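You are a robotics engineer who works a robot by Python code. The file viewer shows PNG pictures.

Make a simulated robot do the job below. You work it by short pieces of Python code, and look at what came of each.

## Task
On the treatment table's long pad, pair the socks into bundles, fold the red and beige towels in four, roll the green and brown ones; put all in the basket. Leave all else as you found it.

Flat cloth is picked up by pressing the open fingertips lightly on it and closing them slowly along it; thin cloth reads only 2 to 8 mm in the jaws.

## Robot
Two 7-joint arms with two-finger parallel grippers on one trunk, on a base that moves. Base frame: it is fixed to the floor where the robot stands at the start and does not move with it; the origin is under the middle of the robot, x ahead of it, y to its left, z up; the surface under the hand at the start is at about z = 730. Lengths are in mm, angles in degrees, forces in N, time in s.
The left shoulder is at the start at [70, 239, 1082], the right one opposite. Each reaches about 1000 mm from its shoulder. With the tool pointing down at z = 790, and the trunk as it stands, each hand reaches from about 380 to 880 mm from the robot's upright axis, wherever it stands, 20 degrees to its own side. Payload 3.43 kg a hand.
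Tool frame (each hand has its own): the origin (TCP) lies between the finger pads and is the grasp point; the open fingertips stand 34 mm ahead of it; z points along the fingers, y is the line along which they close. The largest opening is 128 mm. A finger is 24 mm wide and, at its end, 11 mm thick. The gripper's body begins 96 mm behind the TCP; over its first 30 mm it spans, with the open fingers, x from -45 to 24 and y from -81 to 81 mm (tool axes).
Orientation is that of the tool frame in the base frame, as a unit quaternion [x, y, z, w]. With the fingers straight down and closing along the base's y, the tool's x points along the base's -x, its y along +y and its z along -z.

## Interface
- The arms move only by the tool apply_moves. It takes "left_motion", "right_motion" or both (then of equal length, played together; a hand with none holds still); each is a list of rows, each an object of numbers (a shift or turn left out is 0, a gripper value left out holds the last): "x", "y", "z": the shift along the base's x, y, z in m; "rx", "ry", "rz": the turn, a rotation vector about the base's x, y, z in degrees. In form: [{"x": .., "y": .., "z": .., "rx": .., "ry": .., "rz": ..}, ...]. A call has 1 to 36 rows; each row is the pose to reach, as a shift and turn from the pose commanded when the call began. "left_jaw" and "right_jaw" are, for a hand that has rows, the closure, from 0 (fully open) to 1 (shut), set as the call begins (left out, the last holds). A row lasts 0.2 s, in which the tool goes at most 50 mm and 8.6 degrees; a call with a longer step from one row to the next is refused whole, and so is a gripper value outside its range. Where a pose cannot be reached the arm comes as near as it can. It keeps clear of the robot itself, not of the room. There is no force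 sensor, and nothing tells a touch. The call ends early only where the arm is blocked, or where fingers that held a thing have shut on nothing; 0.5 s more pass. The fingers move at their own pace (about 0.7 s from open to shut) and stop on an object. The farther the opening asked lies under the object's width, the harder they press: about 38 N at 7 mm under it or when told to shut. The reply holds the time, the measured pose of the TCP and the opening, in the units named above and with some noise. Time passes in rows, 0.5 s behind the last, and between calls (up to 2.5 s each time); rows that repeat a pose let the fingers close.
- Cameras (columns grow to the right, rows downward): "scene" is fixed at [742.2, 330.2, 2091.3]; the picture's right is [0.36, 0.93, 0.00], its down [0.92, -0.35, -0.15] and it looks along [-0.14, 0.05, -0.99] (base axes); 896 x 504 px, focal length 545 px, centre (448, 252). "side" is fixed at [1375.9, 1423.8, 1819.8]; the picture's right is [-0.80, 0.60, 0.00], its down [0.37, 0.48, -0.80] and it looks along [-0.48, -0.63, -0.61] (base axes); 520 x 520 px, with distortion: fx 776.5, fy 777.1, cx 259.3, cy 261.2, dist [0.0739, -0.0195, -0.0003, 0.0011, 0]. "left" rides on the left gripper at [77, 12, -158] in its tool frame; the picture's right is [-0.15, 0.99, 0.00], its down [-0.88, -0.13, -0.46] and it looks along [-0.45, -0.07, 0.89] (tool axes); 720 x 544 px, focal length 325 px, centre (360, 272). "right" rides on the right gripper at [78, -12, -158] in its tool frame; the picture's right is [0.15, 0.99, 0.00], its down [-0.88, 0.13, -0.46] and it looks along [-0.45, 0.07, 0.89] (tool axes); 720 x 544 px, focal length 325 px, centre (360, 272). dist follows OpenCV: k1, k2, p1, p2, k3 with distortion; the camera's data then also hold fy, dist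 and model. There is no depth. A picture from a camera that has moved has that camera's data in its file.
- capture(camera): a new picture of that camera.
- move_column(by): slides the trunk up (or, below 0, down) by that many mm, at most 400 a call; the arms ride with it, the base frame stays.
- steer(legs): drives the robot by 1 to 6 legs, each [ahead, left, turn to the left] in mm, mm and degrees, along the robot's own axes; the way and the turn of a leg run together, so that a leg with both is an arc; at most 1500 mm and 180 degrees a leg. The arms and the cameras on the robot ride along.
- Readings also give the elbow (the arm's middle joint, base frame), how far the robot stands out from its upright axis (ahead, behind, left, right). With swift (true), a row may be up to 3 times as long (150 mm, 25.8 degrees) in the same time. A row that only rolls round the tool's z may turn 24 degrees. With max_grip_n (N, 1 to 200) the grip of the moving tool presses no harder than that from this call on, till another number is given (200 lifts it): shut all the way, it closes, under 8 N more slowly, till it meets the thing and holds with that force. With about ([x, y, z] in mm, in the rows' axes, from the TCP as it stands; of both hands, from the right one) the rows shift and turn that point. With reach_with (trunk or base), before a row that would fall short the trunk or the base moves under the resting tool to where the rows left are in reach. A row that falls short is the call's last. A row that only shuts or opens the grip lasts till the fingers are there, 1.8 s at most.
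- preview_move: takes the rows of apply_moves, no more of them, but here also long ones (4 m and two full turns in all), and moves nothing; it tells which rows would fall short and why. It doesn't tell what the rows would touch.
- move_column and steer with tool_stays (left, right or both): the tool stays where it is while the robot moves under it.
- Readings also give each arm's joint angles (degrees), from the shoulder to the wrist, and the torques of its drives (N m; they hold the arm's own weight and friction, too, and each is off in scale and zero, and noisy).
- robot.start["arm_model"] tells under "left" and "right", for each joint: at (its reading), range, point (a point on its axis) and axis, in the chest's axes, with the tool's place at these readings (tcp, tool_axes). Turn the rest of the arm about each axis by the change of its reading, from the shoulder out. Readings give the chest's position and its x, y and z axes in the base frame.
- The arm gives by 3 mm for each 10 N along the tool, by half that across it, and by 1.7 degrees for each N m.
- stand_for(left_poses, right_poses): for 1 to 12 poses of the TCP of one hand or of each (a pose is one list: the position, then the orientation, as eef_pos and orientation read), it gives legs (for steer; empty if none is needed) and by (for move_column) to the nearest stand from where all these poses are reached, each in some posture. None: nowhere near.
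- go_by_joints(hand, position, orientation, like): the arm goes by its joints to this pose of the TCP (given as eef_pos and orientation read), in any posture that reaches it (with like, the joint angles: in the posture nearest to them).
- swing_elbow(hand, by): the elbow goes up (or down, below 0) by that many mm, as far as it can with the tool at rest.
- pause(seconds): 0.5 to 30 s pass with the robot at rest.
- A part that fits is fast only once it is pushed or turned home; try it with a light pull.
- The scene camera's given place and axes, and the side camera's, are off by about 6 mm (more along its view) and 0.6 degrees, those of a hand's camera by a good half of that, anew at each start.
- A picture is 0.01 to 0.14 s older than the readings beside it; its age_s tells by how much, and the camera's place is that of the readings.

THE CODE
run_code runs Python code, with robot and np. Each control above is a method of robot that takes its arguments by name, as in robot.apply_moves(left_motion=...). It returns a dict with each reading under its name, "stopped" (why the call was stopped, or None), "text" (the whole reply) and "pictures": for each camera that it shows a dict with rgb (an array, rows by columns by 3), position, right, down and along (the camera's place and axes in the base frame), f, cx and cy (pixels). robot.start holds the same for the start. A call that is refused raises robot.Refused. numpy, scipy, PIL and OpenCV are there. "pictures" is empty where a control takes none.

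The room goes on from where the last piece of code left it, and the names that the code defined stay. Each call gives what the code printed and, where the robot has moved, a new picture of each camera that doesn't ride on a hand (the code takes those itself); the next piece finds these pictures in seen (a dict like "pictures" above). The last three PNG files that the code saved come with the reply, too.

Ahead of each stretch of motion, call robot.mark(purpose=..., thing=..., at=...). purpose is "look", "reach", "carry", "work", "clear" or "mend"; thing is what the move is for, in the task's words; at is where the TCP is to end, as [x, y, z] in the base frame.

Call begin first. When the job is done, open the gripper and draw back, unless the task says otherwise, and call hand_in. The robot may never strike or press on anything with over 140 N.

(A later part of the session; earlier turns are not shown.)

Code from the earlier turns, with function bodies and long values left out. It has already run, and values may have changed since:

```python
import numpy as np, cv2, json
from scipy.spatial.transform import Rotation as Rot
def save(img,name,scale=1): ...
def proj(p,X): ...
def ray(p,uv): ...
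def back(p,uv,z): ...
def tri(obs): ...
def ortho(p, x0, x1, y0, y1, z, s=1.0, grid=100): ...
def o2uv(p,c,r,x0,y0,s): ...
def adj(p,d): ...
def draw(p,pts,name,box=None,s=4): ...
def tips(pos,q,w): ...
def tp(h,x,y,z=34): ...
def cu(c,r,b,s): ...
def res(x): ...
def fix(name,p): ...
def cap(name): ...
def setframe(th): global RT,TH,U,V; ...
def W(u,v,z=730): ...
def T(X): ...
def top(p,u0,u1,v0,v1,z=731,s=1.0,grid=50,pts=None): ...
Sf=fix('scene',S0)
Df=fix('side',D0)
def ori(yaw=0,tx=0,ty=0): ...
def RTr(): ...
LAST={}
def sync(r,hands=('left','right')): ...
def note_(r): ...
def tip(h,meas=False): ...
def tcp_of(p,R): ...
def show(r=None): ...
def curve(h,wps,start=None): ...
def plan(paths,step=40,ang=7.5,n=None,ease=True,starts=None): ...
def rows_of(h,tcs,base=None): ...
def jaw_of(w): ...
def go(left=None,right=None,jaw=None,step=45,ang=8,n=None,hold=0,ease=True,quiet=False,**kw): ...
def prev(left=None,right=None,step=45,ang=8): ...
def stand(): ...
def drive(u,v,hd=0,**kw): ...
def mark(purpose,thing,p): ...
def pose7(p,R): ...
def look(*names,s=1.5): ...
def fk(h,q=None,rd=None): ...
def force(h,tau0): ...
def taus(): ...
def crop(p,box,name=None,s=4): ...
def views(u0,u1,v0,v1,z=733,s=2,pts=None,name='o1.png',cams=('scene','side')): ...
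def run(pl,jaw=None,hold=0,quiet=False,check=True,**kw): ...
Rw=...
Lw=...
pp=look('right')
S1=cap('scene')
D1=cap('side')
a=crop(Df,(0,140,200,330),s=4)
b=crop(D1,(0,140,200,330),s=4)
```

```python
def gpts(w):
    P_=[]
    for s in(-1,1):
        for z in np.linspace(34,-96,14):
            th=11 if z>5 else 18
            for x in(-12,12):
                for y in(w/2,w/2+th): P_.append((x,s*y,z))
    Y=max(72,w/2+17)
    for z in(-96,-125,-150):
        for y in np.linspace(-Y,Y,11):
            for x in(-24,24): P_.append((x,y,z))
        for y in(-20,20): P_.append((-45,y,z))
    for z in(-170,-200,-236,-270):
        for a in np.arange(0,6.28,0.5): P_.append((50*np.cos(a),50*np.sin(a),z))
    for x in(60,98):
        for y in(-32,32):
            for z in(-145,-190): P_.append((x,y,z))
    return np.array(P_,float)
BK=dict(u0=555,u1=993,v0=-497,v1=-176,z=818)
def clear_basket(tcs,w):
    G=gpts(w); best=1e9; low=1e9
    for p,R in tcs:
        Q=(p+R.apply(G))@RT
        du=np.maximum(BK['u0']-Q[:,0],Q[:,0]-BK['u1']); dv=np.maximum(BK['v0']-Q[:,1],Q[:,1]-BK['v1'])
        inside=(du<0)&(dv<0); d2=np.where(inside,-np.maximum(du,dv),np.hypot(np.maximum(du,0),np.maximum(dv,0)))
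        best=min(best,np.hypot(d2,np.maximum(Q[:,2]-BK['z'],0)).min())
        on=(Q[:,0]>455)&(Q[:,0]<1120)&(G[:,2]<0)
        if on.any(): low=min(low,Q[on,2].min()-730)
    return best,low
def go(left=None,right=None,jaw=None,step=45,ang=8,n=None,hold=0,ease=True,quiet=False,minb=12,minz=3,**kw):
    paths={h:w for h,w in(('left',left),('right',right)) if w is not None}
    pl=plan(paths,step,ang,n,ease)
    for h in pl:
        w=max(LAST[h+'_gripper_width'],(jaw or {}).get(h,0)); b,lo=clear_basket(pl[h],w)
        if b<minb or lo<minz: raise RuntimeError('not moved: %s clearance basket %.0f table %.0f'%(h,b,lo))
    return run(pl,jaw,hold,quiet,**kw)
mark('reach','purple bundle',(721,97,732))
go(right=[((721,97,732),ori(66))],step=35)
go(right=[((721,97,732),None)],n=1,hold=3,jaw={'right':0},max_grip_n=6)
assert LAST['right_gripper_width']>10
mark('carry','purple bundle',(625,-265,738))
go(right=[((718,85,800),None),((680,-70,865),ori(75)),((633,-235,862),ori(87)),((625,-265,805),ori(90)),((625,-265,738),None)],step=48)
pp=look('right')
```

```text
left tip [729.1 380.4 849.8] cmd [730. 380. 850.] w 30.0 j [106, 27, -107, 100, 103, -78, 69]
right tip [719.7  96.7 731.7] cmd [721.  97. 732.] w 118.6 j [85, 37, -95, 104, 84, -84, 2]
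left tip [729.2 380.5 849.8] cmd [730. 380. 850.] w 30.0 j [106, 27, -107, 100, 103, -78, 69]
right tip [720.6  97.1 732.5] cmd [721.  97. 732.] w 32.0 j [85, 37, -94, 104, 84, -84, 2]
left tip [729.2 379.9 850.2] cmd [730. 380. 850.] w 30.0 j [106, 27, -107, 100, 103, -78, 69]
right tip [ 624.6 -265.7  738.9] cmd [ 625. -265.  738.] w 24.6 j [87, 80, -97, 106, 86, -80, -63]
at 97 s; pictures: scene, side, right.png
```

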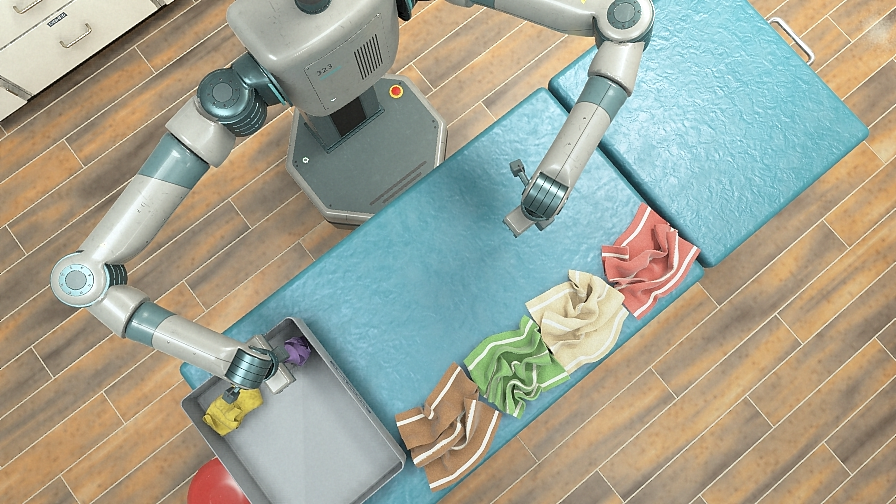

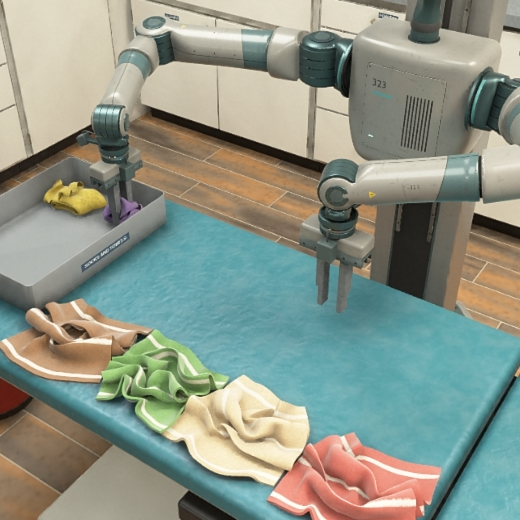

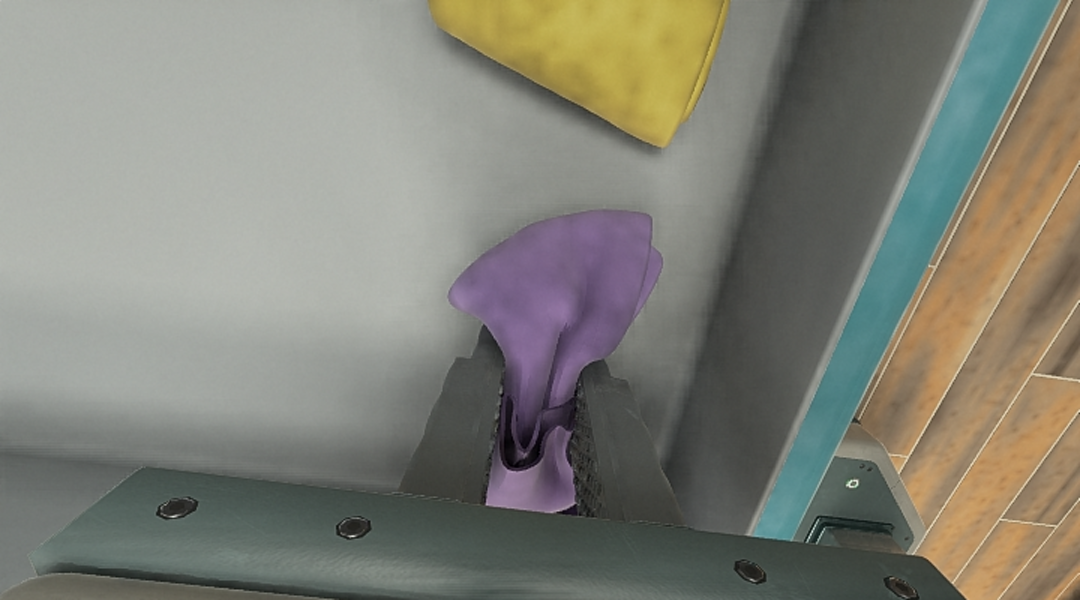

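```python
mark('clear','purple bundle',(640,-150,870))
go(right=[((625,-265,738),None)],n=1,jaw={'right':84},quiet=True,minb=5)
go(right=[((625,-265,800),None),((630,-240,855),ori(80)),((650,-120,880),ori(50))],minb=5)
def capn(name,k=4):
    ps=[cap(name) for _ in range(k)]; p=dict(ps[0]); p['rgb']=np.mean([q['rgb'] for q in ps],0).astype(np.uint8); return p
S1=capn('scene'); D1=capn('side')
save(np.vstack([top(S1,840,1130,230,740,735,3),top(D1,840,1130,230,740,735,3)]),'o1.png')
crop(D1,(150,360,460,520),'d.png',5);
save(top(S1,520,760,-520,-150,745,3),'o2.png')
```

```text
left tip [729.3 379.6 850. ] cmd [730. 380. 850.] w 30.0 j [106, 27, -107, 100, 103, -78, 69]
right tip [ 649.7 -120.   879.7] cmd [ 650. -120.  880.] w 83.5 j [98, 66, -89, 114, 96, -96, -2]
at 101 s; pictures: scene, side, o1.png, d.png, o2.png
```

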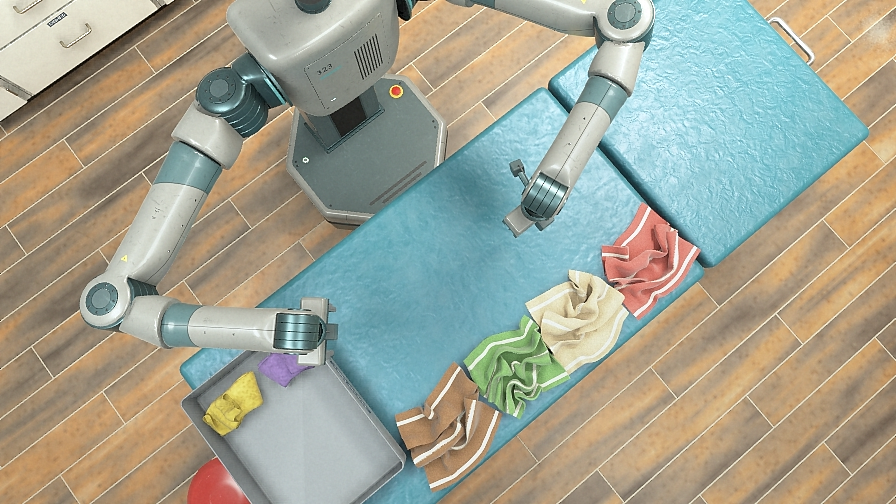

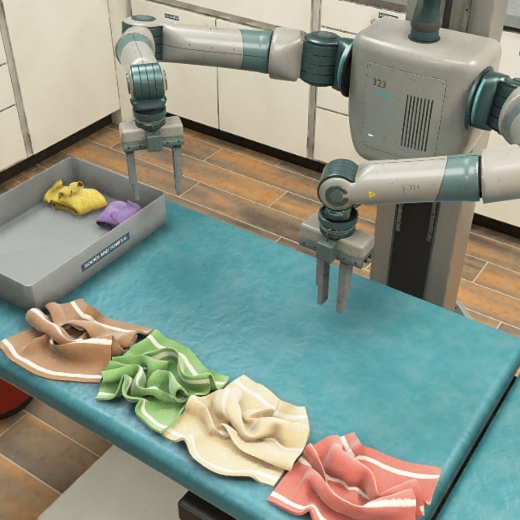

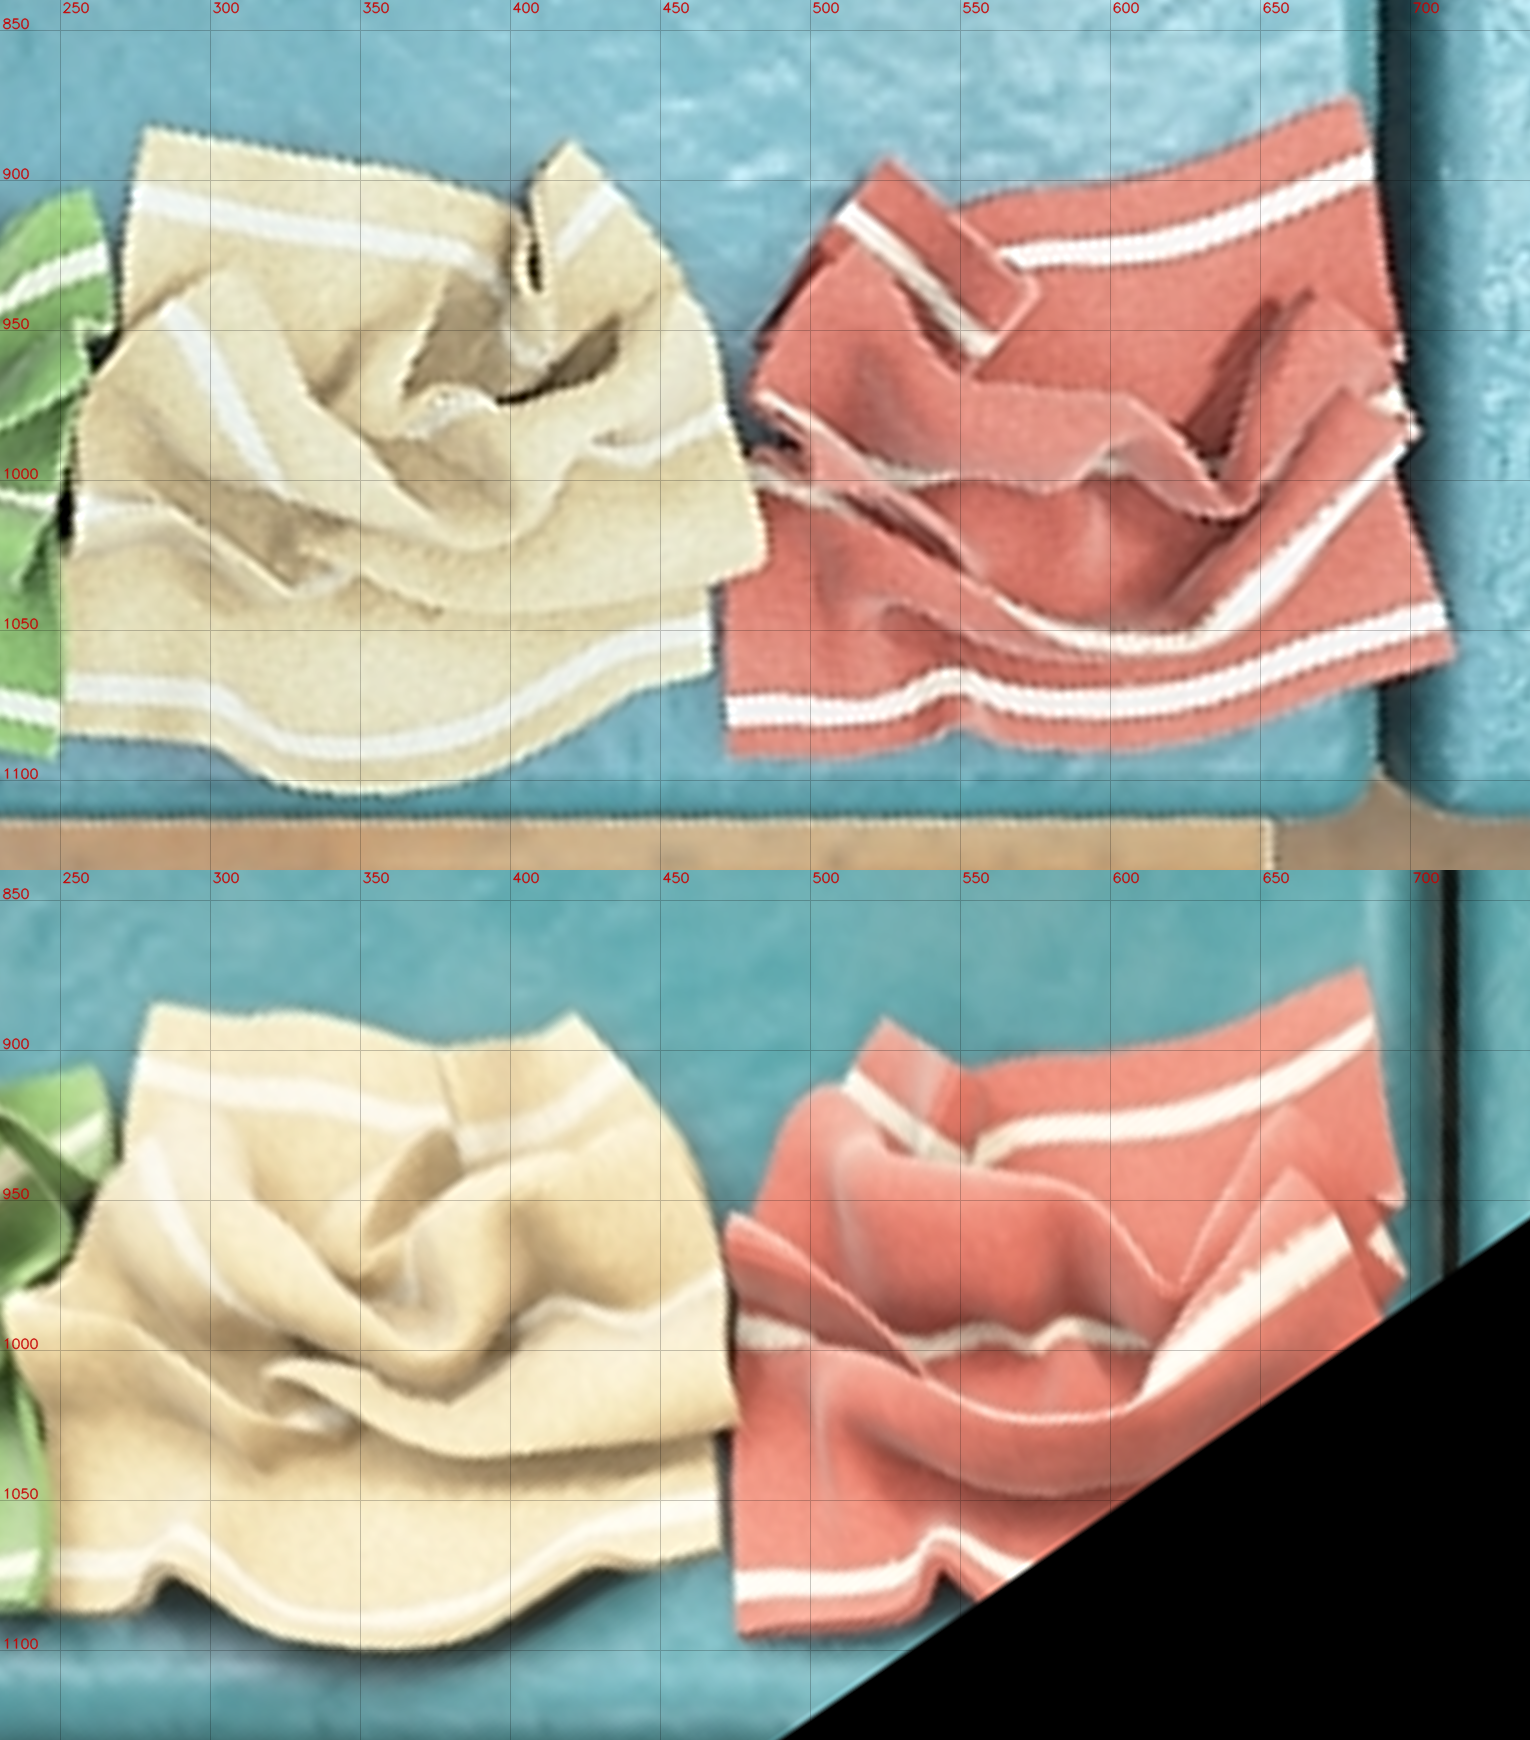

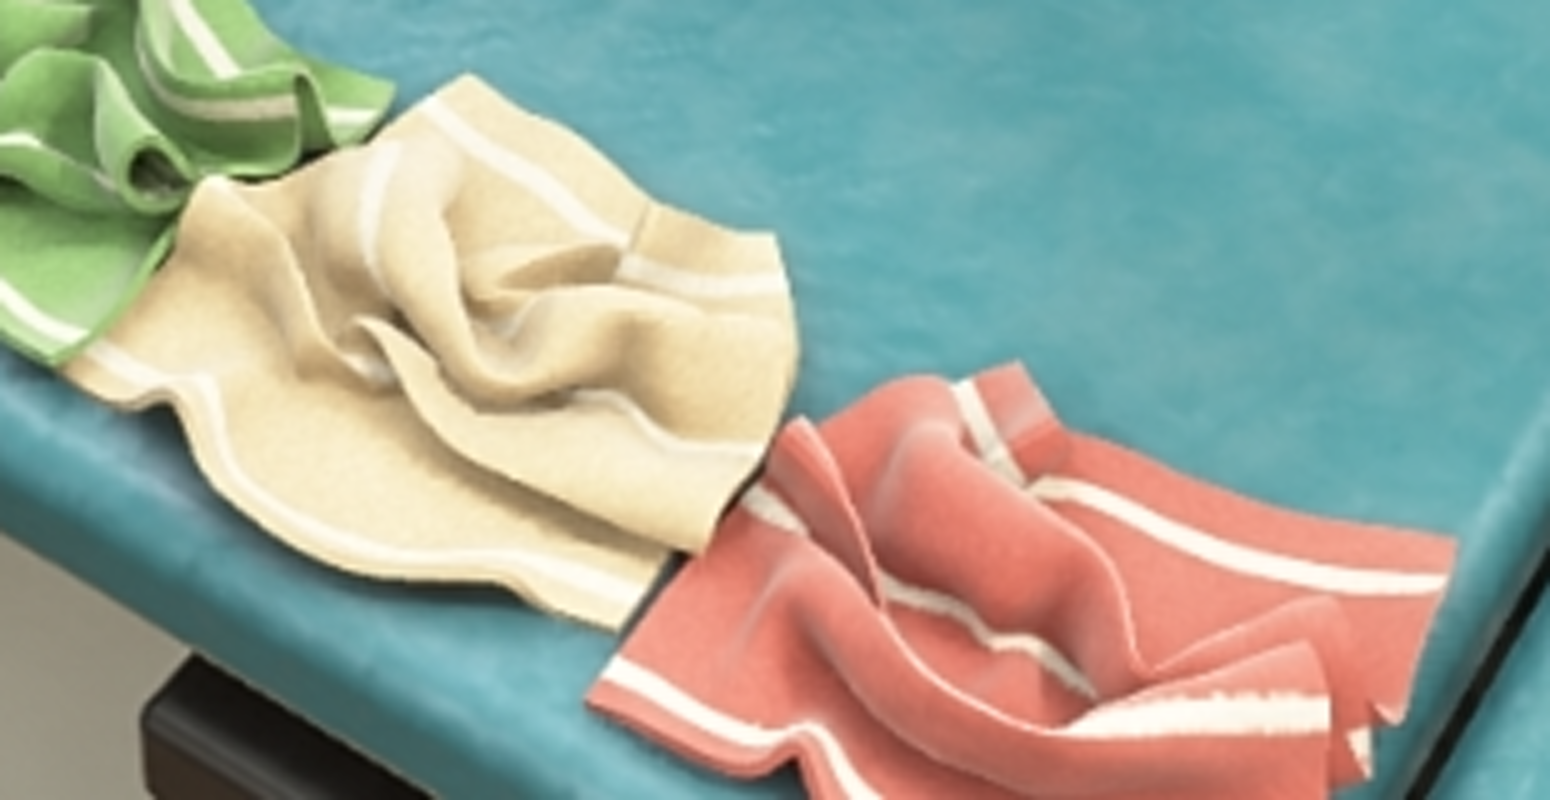

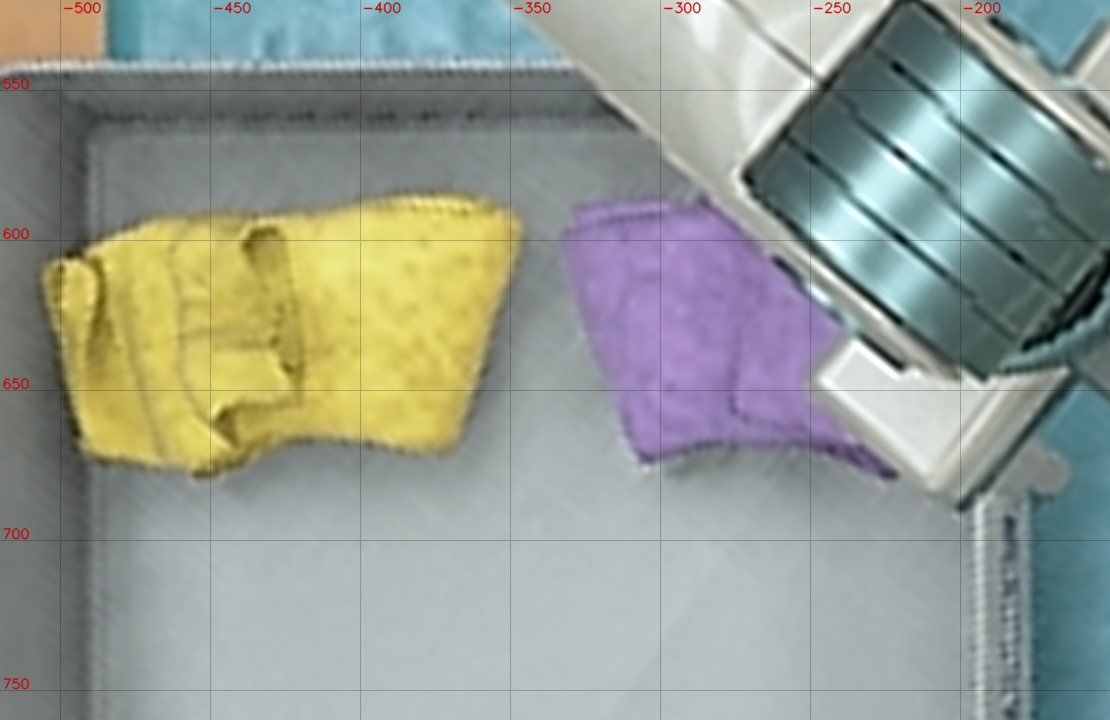

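```python
def orl(yaw,fu=0,fv=0):
    """yaw, then lean: tips swing by fu degrees toward +u and fv toward +v"""
    return Rot.from_rotvec(np.radians([fv,-fu,0]))*ori(yaw)
mark('reach','red towel corners',(890,600,733))
drive(160,480,0)
Lw=[((820,630,830),orl(-40)),((880,664,790),orl(-74,0,-6))]
Rw=[((800,330,860),orl(49)),((895,522,800),orl(49,0,10))]
prev(left=Lw,right=Rw)
```

```text
stand (array([154.8, 488.4]), -0.5) None
left tip [765.  592.8 849.6] cmd [765.  592.8 849.6] w 30.0 j [106, 27, -107, 100, 103, -78, 69]
right tip [682.5  93.5 880.1] cmd [682.5  93.5 880.1] w 83.5 j [98, 66, -89, 114, 96, -96, -2]
12 rows; every row is in reach
at 103 s; pictures: scene, side
```

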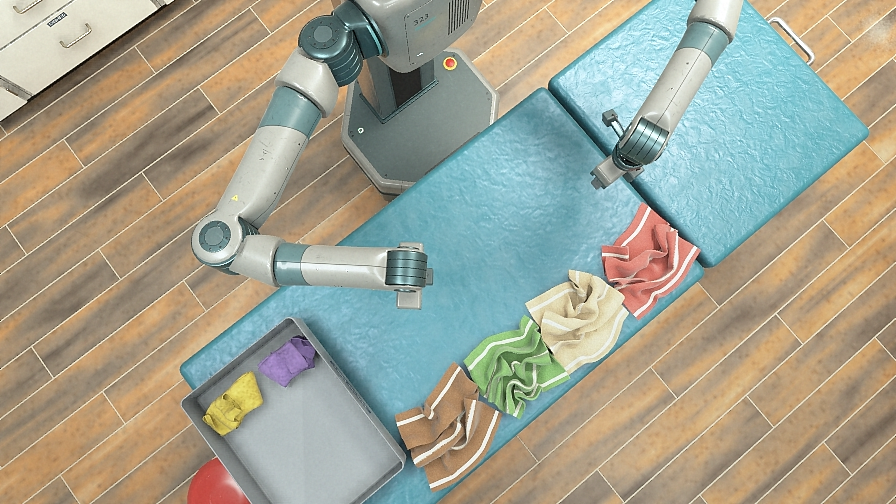

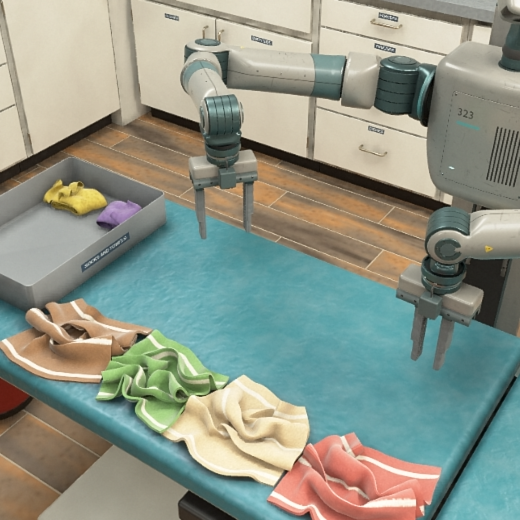

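```python
show()
mark('reach','red towel corners',(890,600,733))
go(left=[((820,630,830),orl(-40)),((882,662,785),orl(-74,0,-6))],right=[((800,330,860),orl(49)),((897,524,790),orl(49,0,10))],jaw={'left':40,'right':40})
pp=look('left','right')
save(np.hstack([top(pp['right'],840,1020,440,620,738,4,25),top(pp['left'],820,1000,560,740,734,4,25)]),'o1.png')
```

```text
left tip [765.  592.8 849.6] cmd [765.  592.8 849.6] w 30.0 j [106, 27, -107, 100, 103, -78, 69]
right tip [682.5  93.5 880.1] cmd [682.5  93.5 880.1] w 83.5 j [98, 66, -89, 114, 96, -96, -2]
left tip [881.6 660.7 785.1] cmd [882. 662. 785.] w 40.2 j [95, 29, -102, 76, 101, -77, -29]
right tip [897.  523.  789.9] cmd [897. 524. 790.] w 41.3 j [87, 7, -88, 59, 92, -82, 3]
at 107 s; pictures: scene, side, left.png, right.png, o1.png
```

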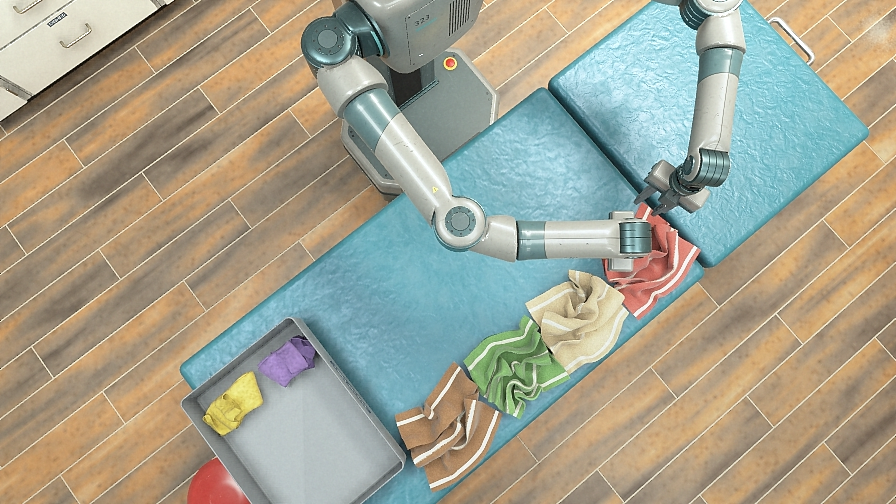

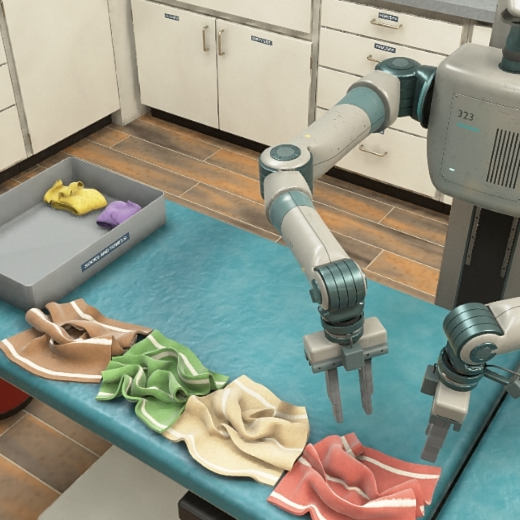

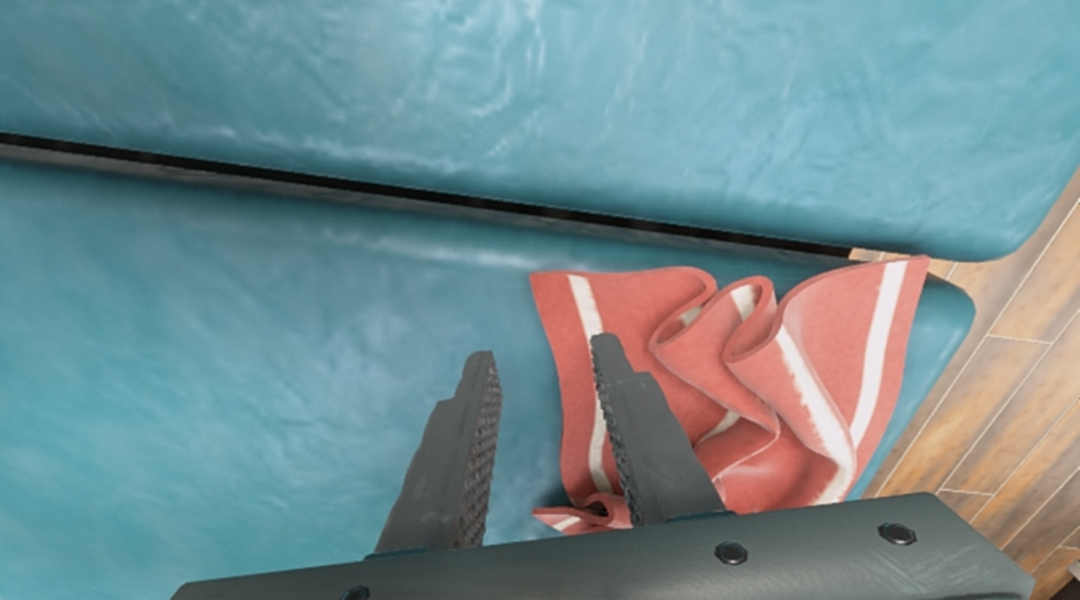

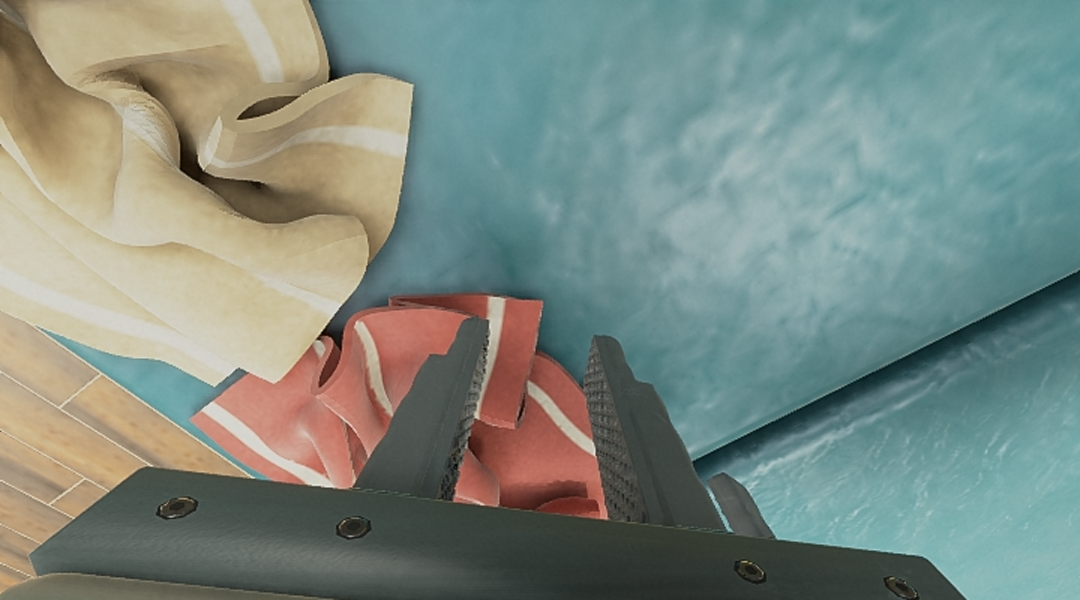

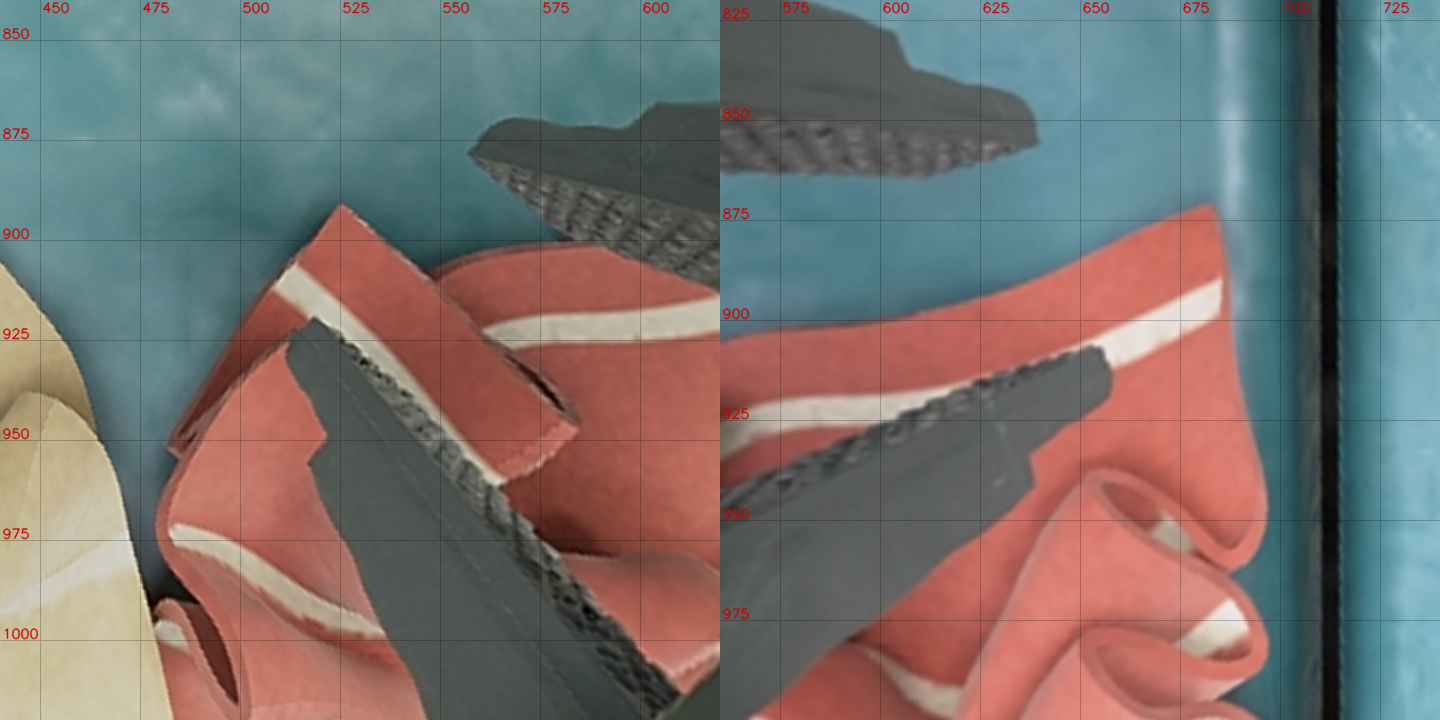

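```python
oR=orl(45,9.8,4.2); oL=orl(-70,4.7,-1.4)
go(left=[((889,662,760),oL),((890,662.5,745),None)],right=[((896,536,765),oR),((899,536,745),None)],step=25,quiet=True)
t0=taus()
go(left=[((890,662.5,738),None),((890,662.5,729.8),None)],right=[((906,529,739),None),((907.2,527.7,731.3),None)],n=3)
for h in t0: print(h,force(h,t0[h])[0])
def both(name='o1.png',box=(200,130,520,380),s=2.6):
    save(np.hstack([crop(cap('right'),box,s=s),crop(cap('left'),box,s=s)]),name)
both()
```

```text
left tip [889.8 661.5 732.4] cmd [890.  662.5 729.8] w 40.2 j [91, 28, -105, 78, 92, -72, -20]
right tip [906.4 527.2 733.9] cmd [907.2 527.7 731.3] w 41.3 j [85, 6, -94, 65, 81, -75, 16]
left [1.5 0.  4.8]
right [-1.9 -1.   5.1]
at 110 s; pictures: scene, side, o1.png
```

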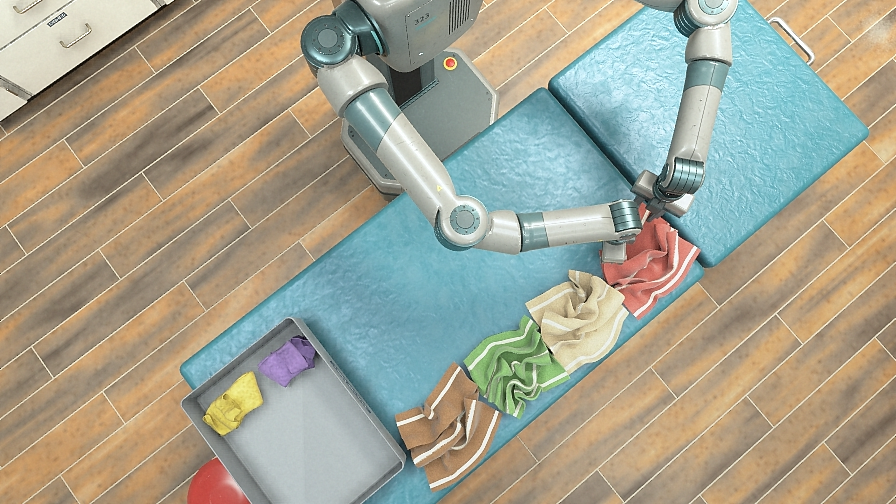

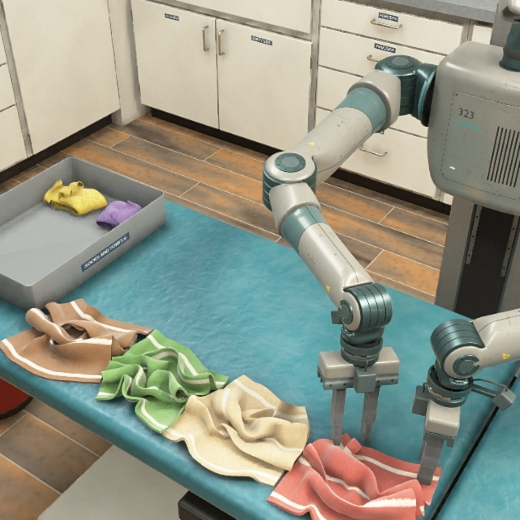

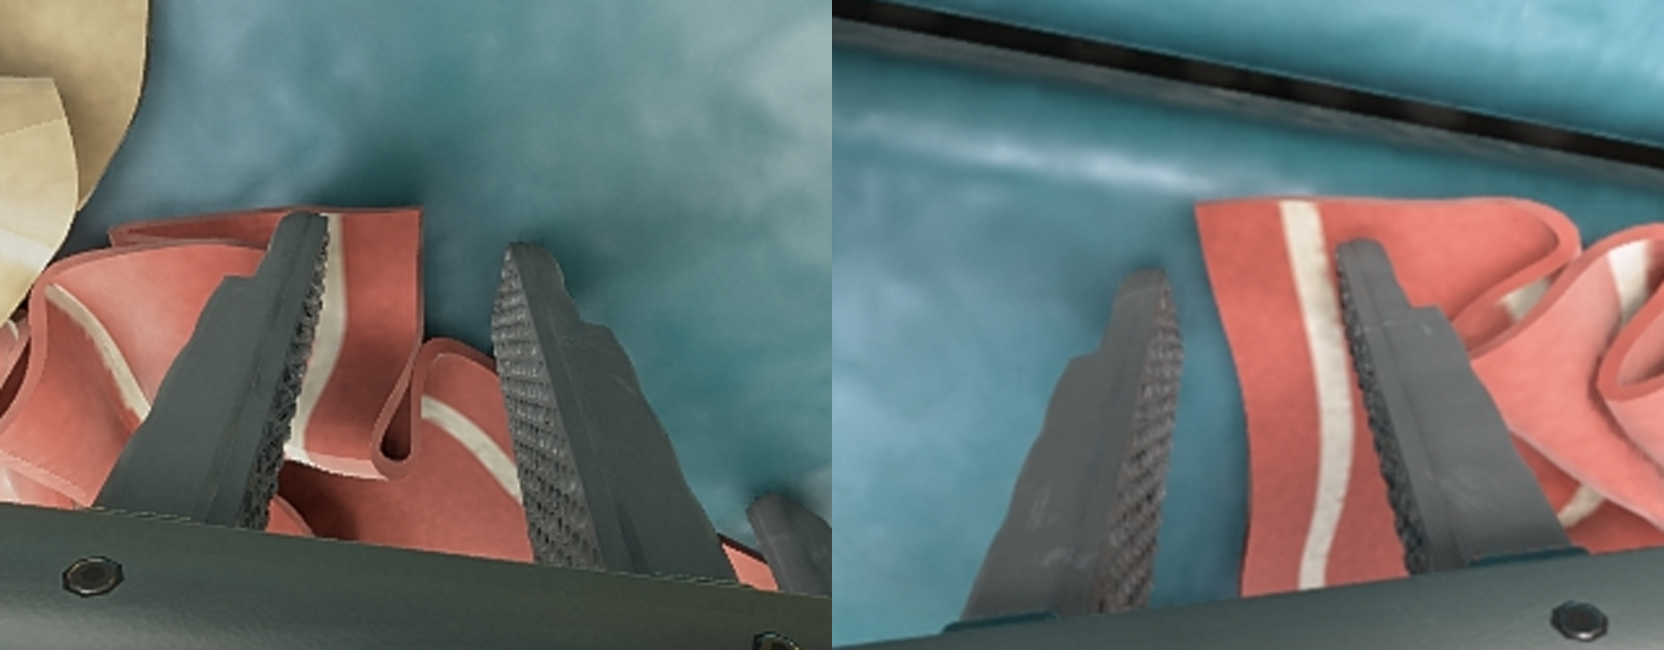

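```python
def shut(hands,force_n=30,hold=4):
    go(**{h:[(tip(h)[0],None)] for h in hands},n=1,hold=hold-1,jaw={h:0 for h in hands},max_grip_n=force_n)
shut(['left','right'])
both()
```

```text
left tip [890.4 661.1 733.1] cmd [890.  662.5 729.8] w 4.7 j [91, 28, -105, 78, 92, -72, -20]
right tip [907.1 526.6 734.1] cmd [907.2 527.7 731.3] w 2.7 j [85, 6, -94, 65, 80, -75, 16]
at 112 s; pictures: scene, side, o1.png
```

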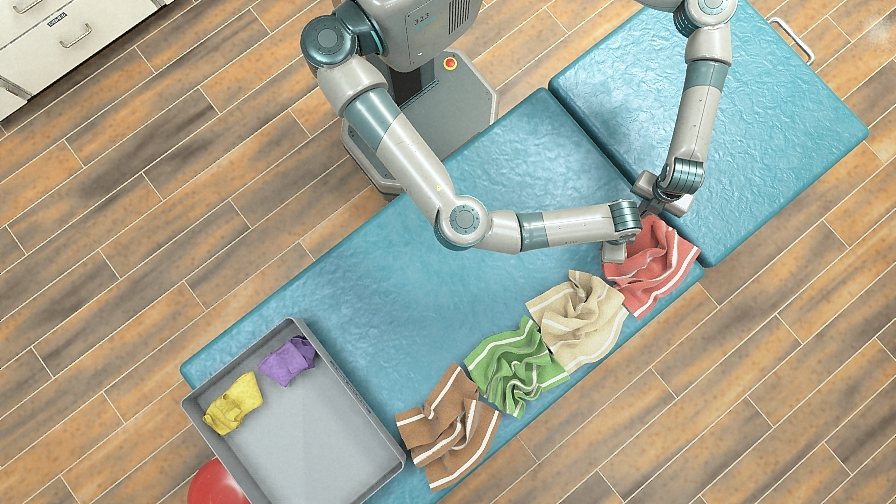

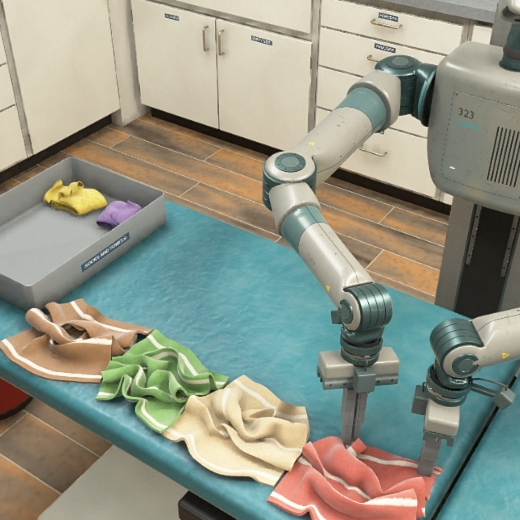

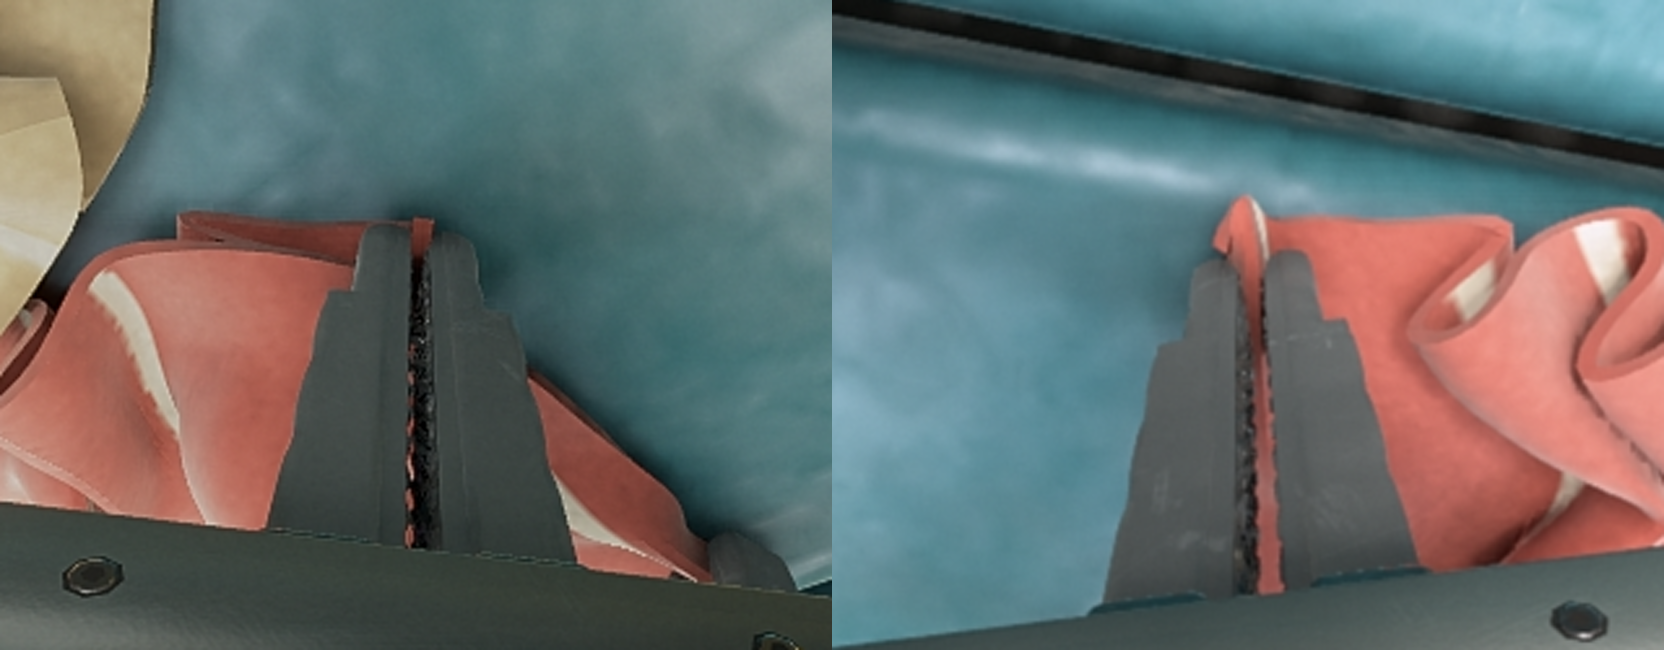

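```python
mark('work','red towel: shake out and spread',(700,570,1080))
go(left=[((878,672,790),orl(-78,8,-2)),((820,682,900),orl(-90,20)),((710,675,1070),orl(-90,42))],
   right=[((888,505,790),orl(65,10,3)),((820,480,900),orl(90,20)),((710,468,1070),orl(90,42))],step=35)
both()
crop(cap('side'),(200,130,520,520),'d.png',3);
```

```text
left tip [ 709.7  674.4 1070.1] cmd [ 710.  675. 1070.] w 4.7 j [128, 46, -96, 136, 82, -86, 1]
right tip [ 708.9  467.3 1069.9] cmd [ 710.  468. 1070.] w 2.3 j [120, 20, -87, 126, 80, -96, 16]
at 116 s; pictures: scene, side, o1.png, d.png
```

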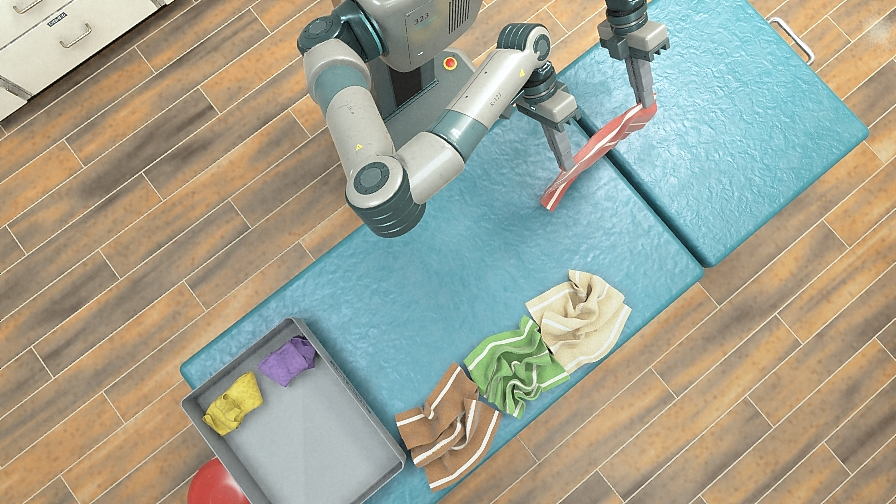

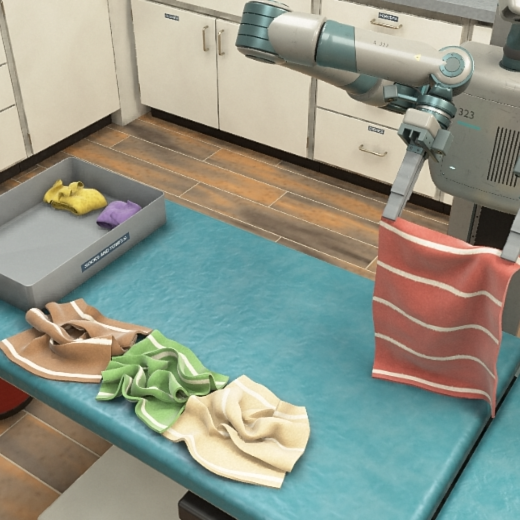

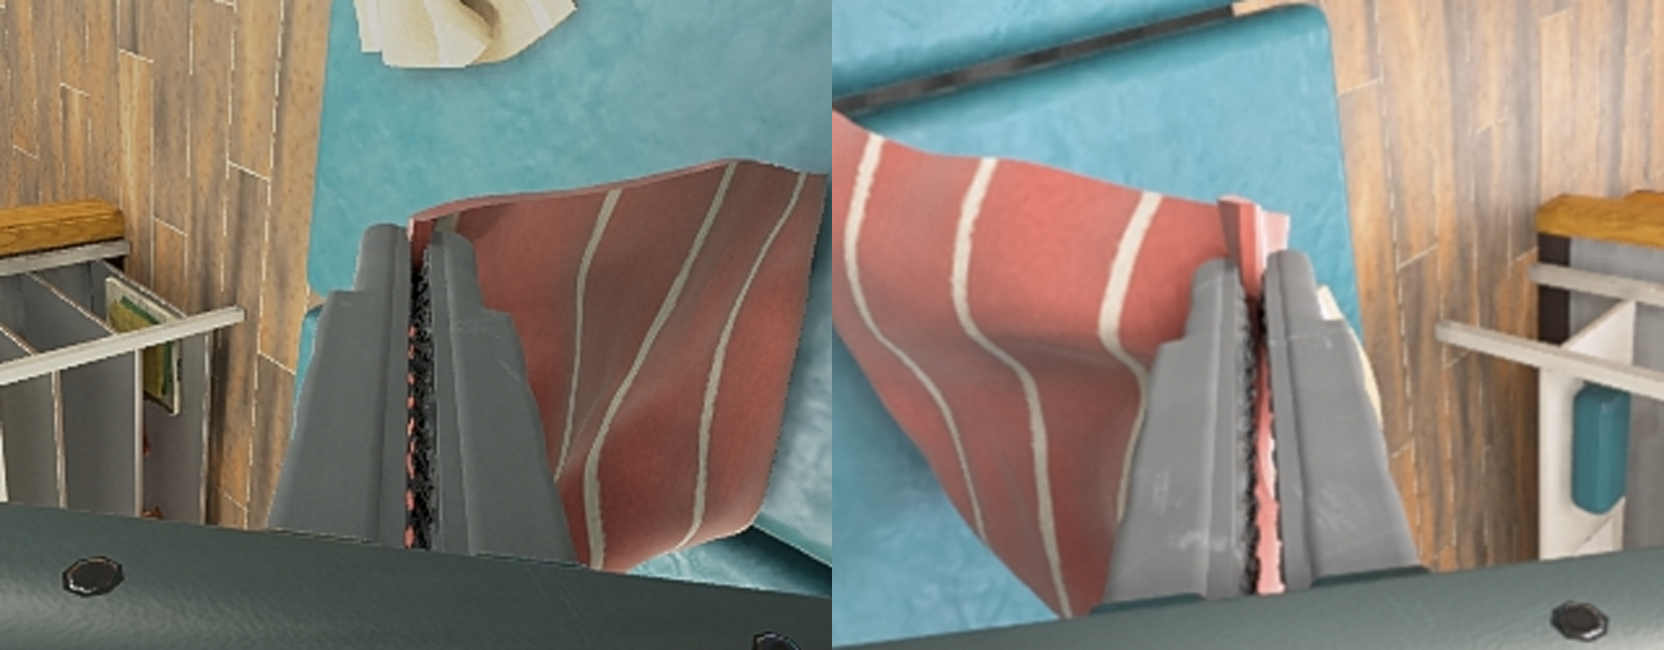

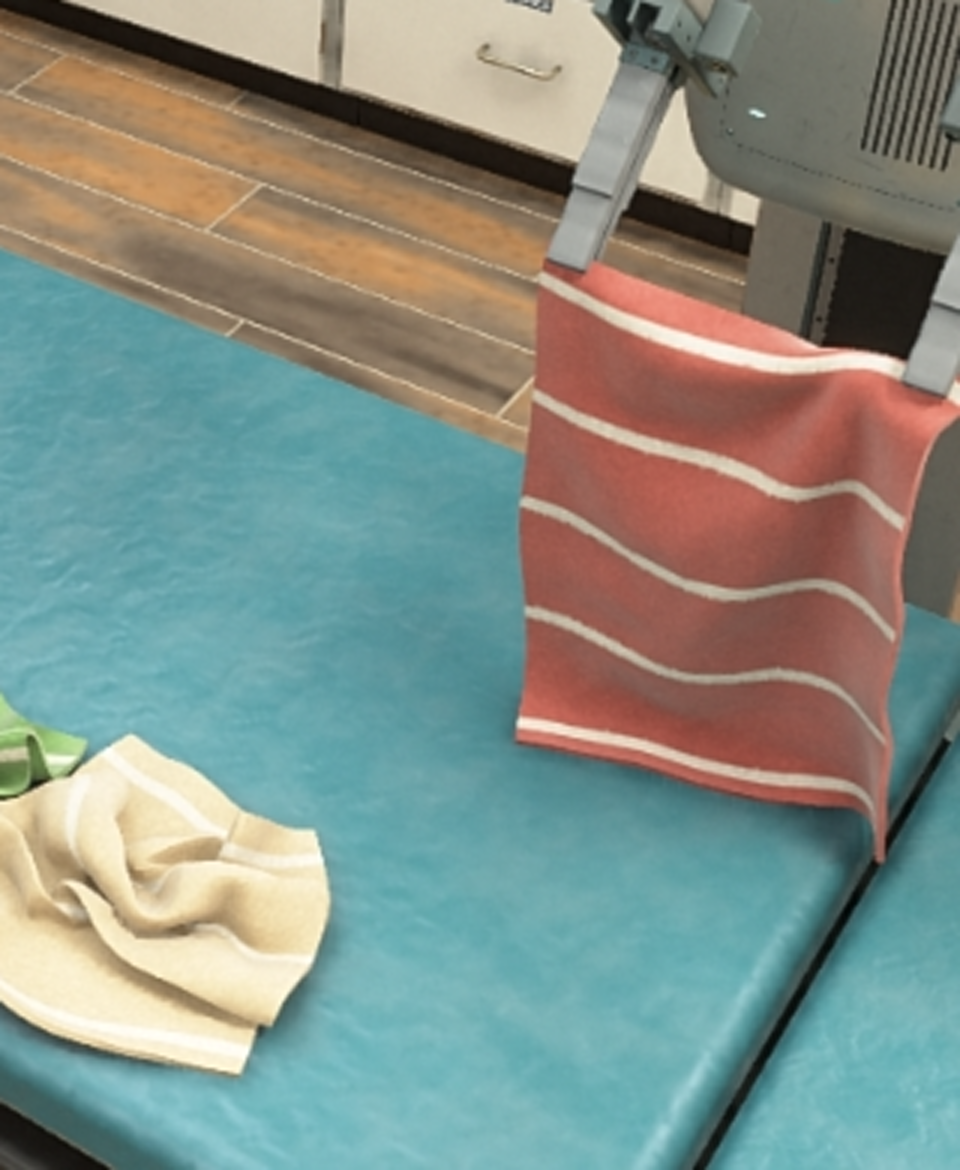

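```python
D1=cap('side'); S1=cap('scene'); R1=cap('right'); L1=cap('left')
def dpx(c,r,b=(200,130),s=3): return cu(c,r,b,s)
def hp(c,r,s=2.6): return cu(c,r,(200,130),s)
for a,b in[((534,392),(617,190)),((522,498),(735,161)),((526,608),(806,174))]:
    X,e=tri([(D1,dpx(*a)),(R1,hp(*b))]); print(T(X),e)
for a,b in[((903,526),(1155-832,193)),((894,638),(990-832,157)),((886,742),(875-832,134))]:
    X,e=tri([(D1,dpx(*a)),(L1,hp(*b))]); print(T(X),e)
save(crop(S1,(520,80,680,230),s=6),'o1.png')
save(np.hstack([R1['rgb'],L1['rgb']]),'o2.png')
print(T(back(D1,dpx(516,742),732)),T(back(D1,dpx(882,862),732)))
```

```text
[709.8 455.1 976.9] [array([-0., -0.]), array([0. , 0.1])]
[706.7 453.1 891.7] [array([-0.5, -0.1]), array([0.1, 1. ])]
[704.5 464.7 804. ] [array([-0.,  0.]), array([0. , 0.1])]
[ 733.6  686.  1000. ] [array([0.3, 0.2]), array([0.2, 0.5])]
[722.2 693.9 913.2] [array([0.6, 0.3]), array([0.4, 0.9])]
[711.8 701.2 826.7] [array([0.3, 0.2]), array([0.2, 0.4])]
[747.5 487.3 732. ] [710.8 715.4 732. ]
at 117 s; pictures: o1.png, o2.png
```

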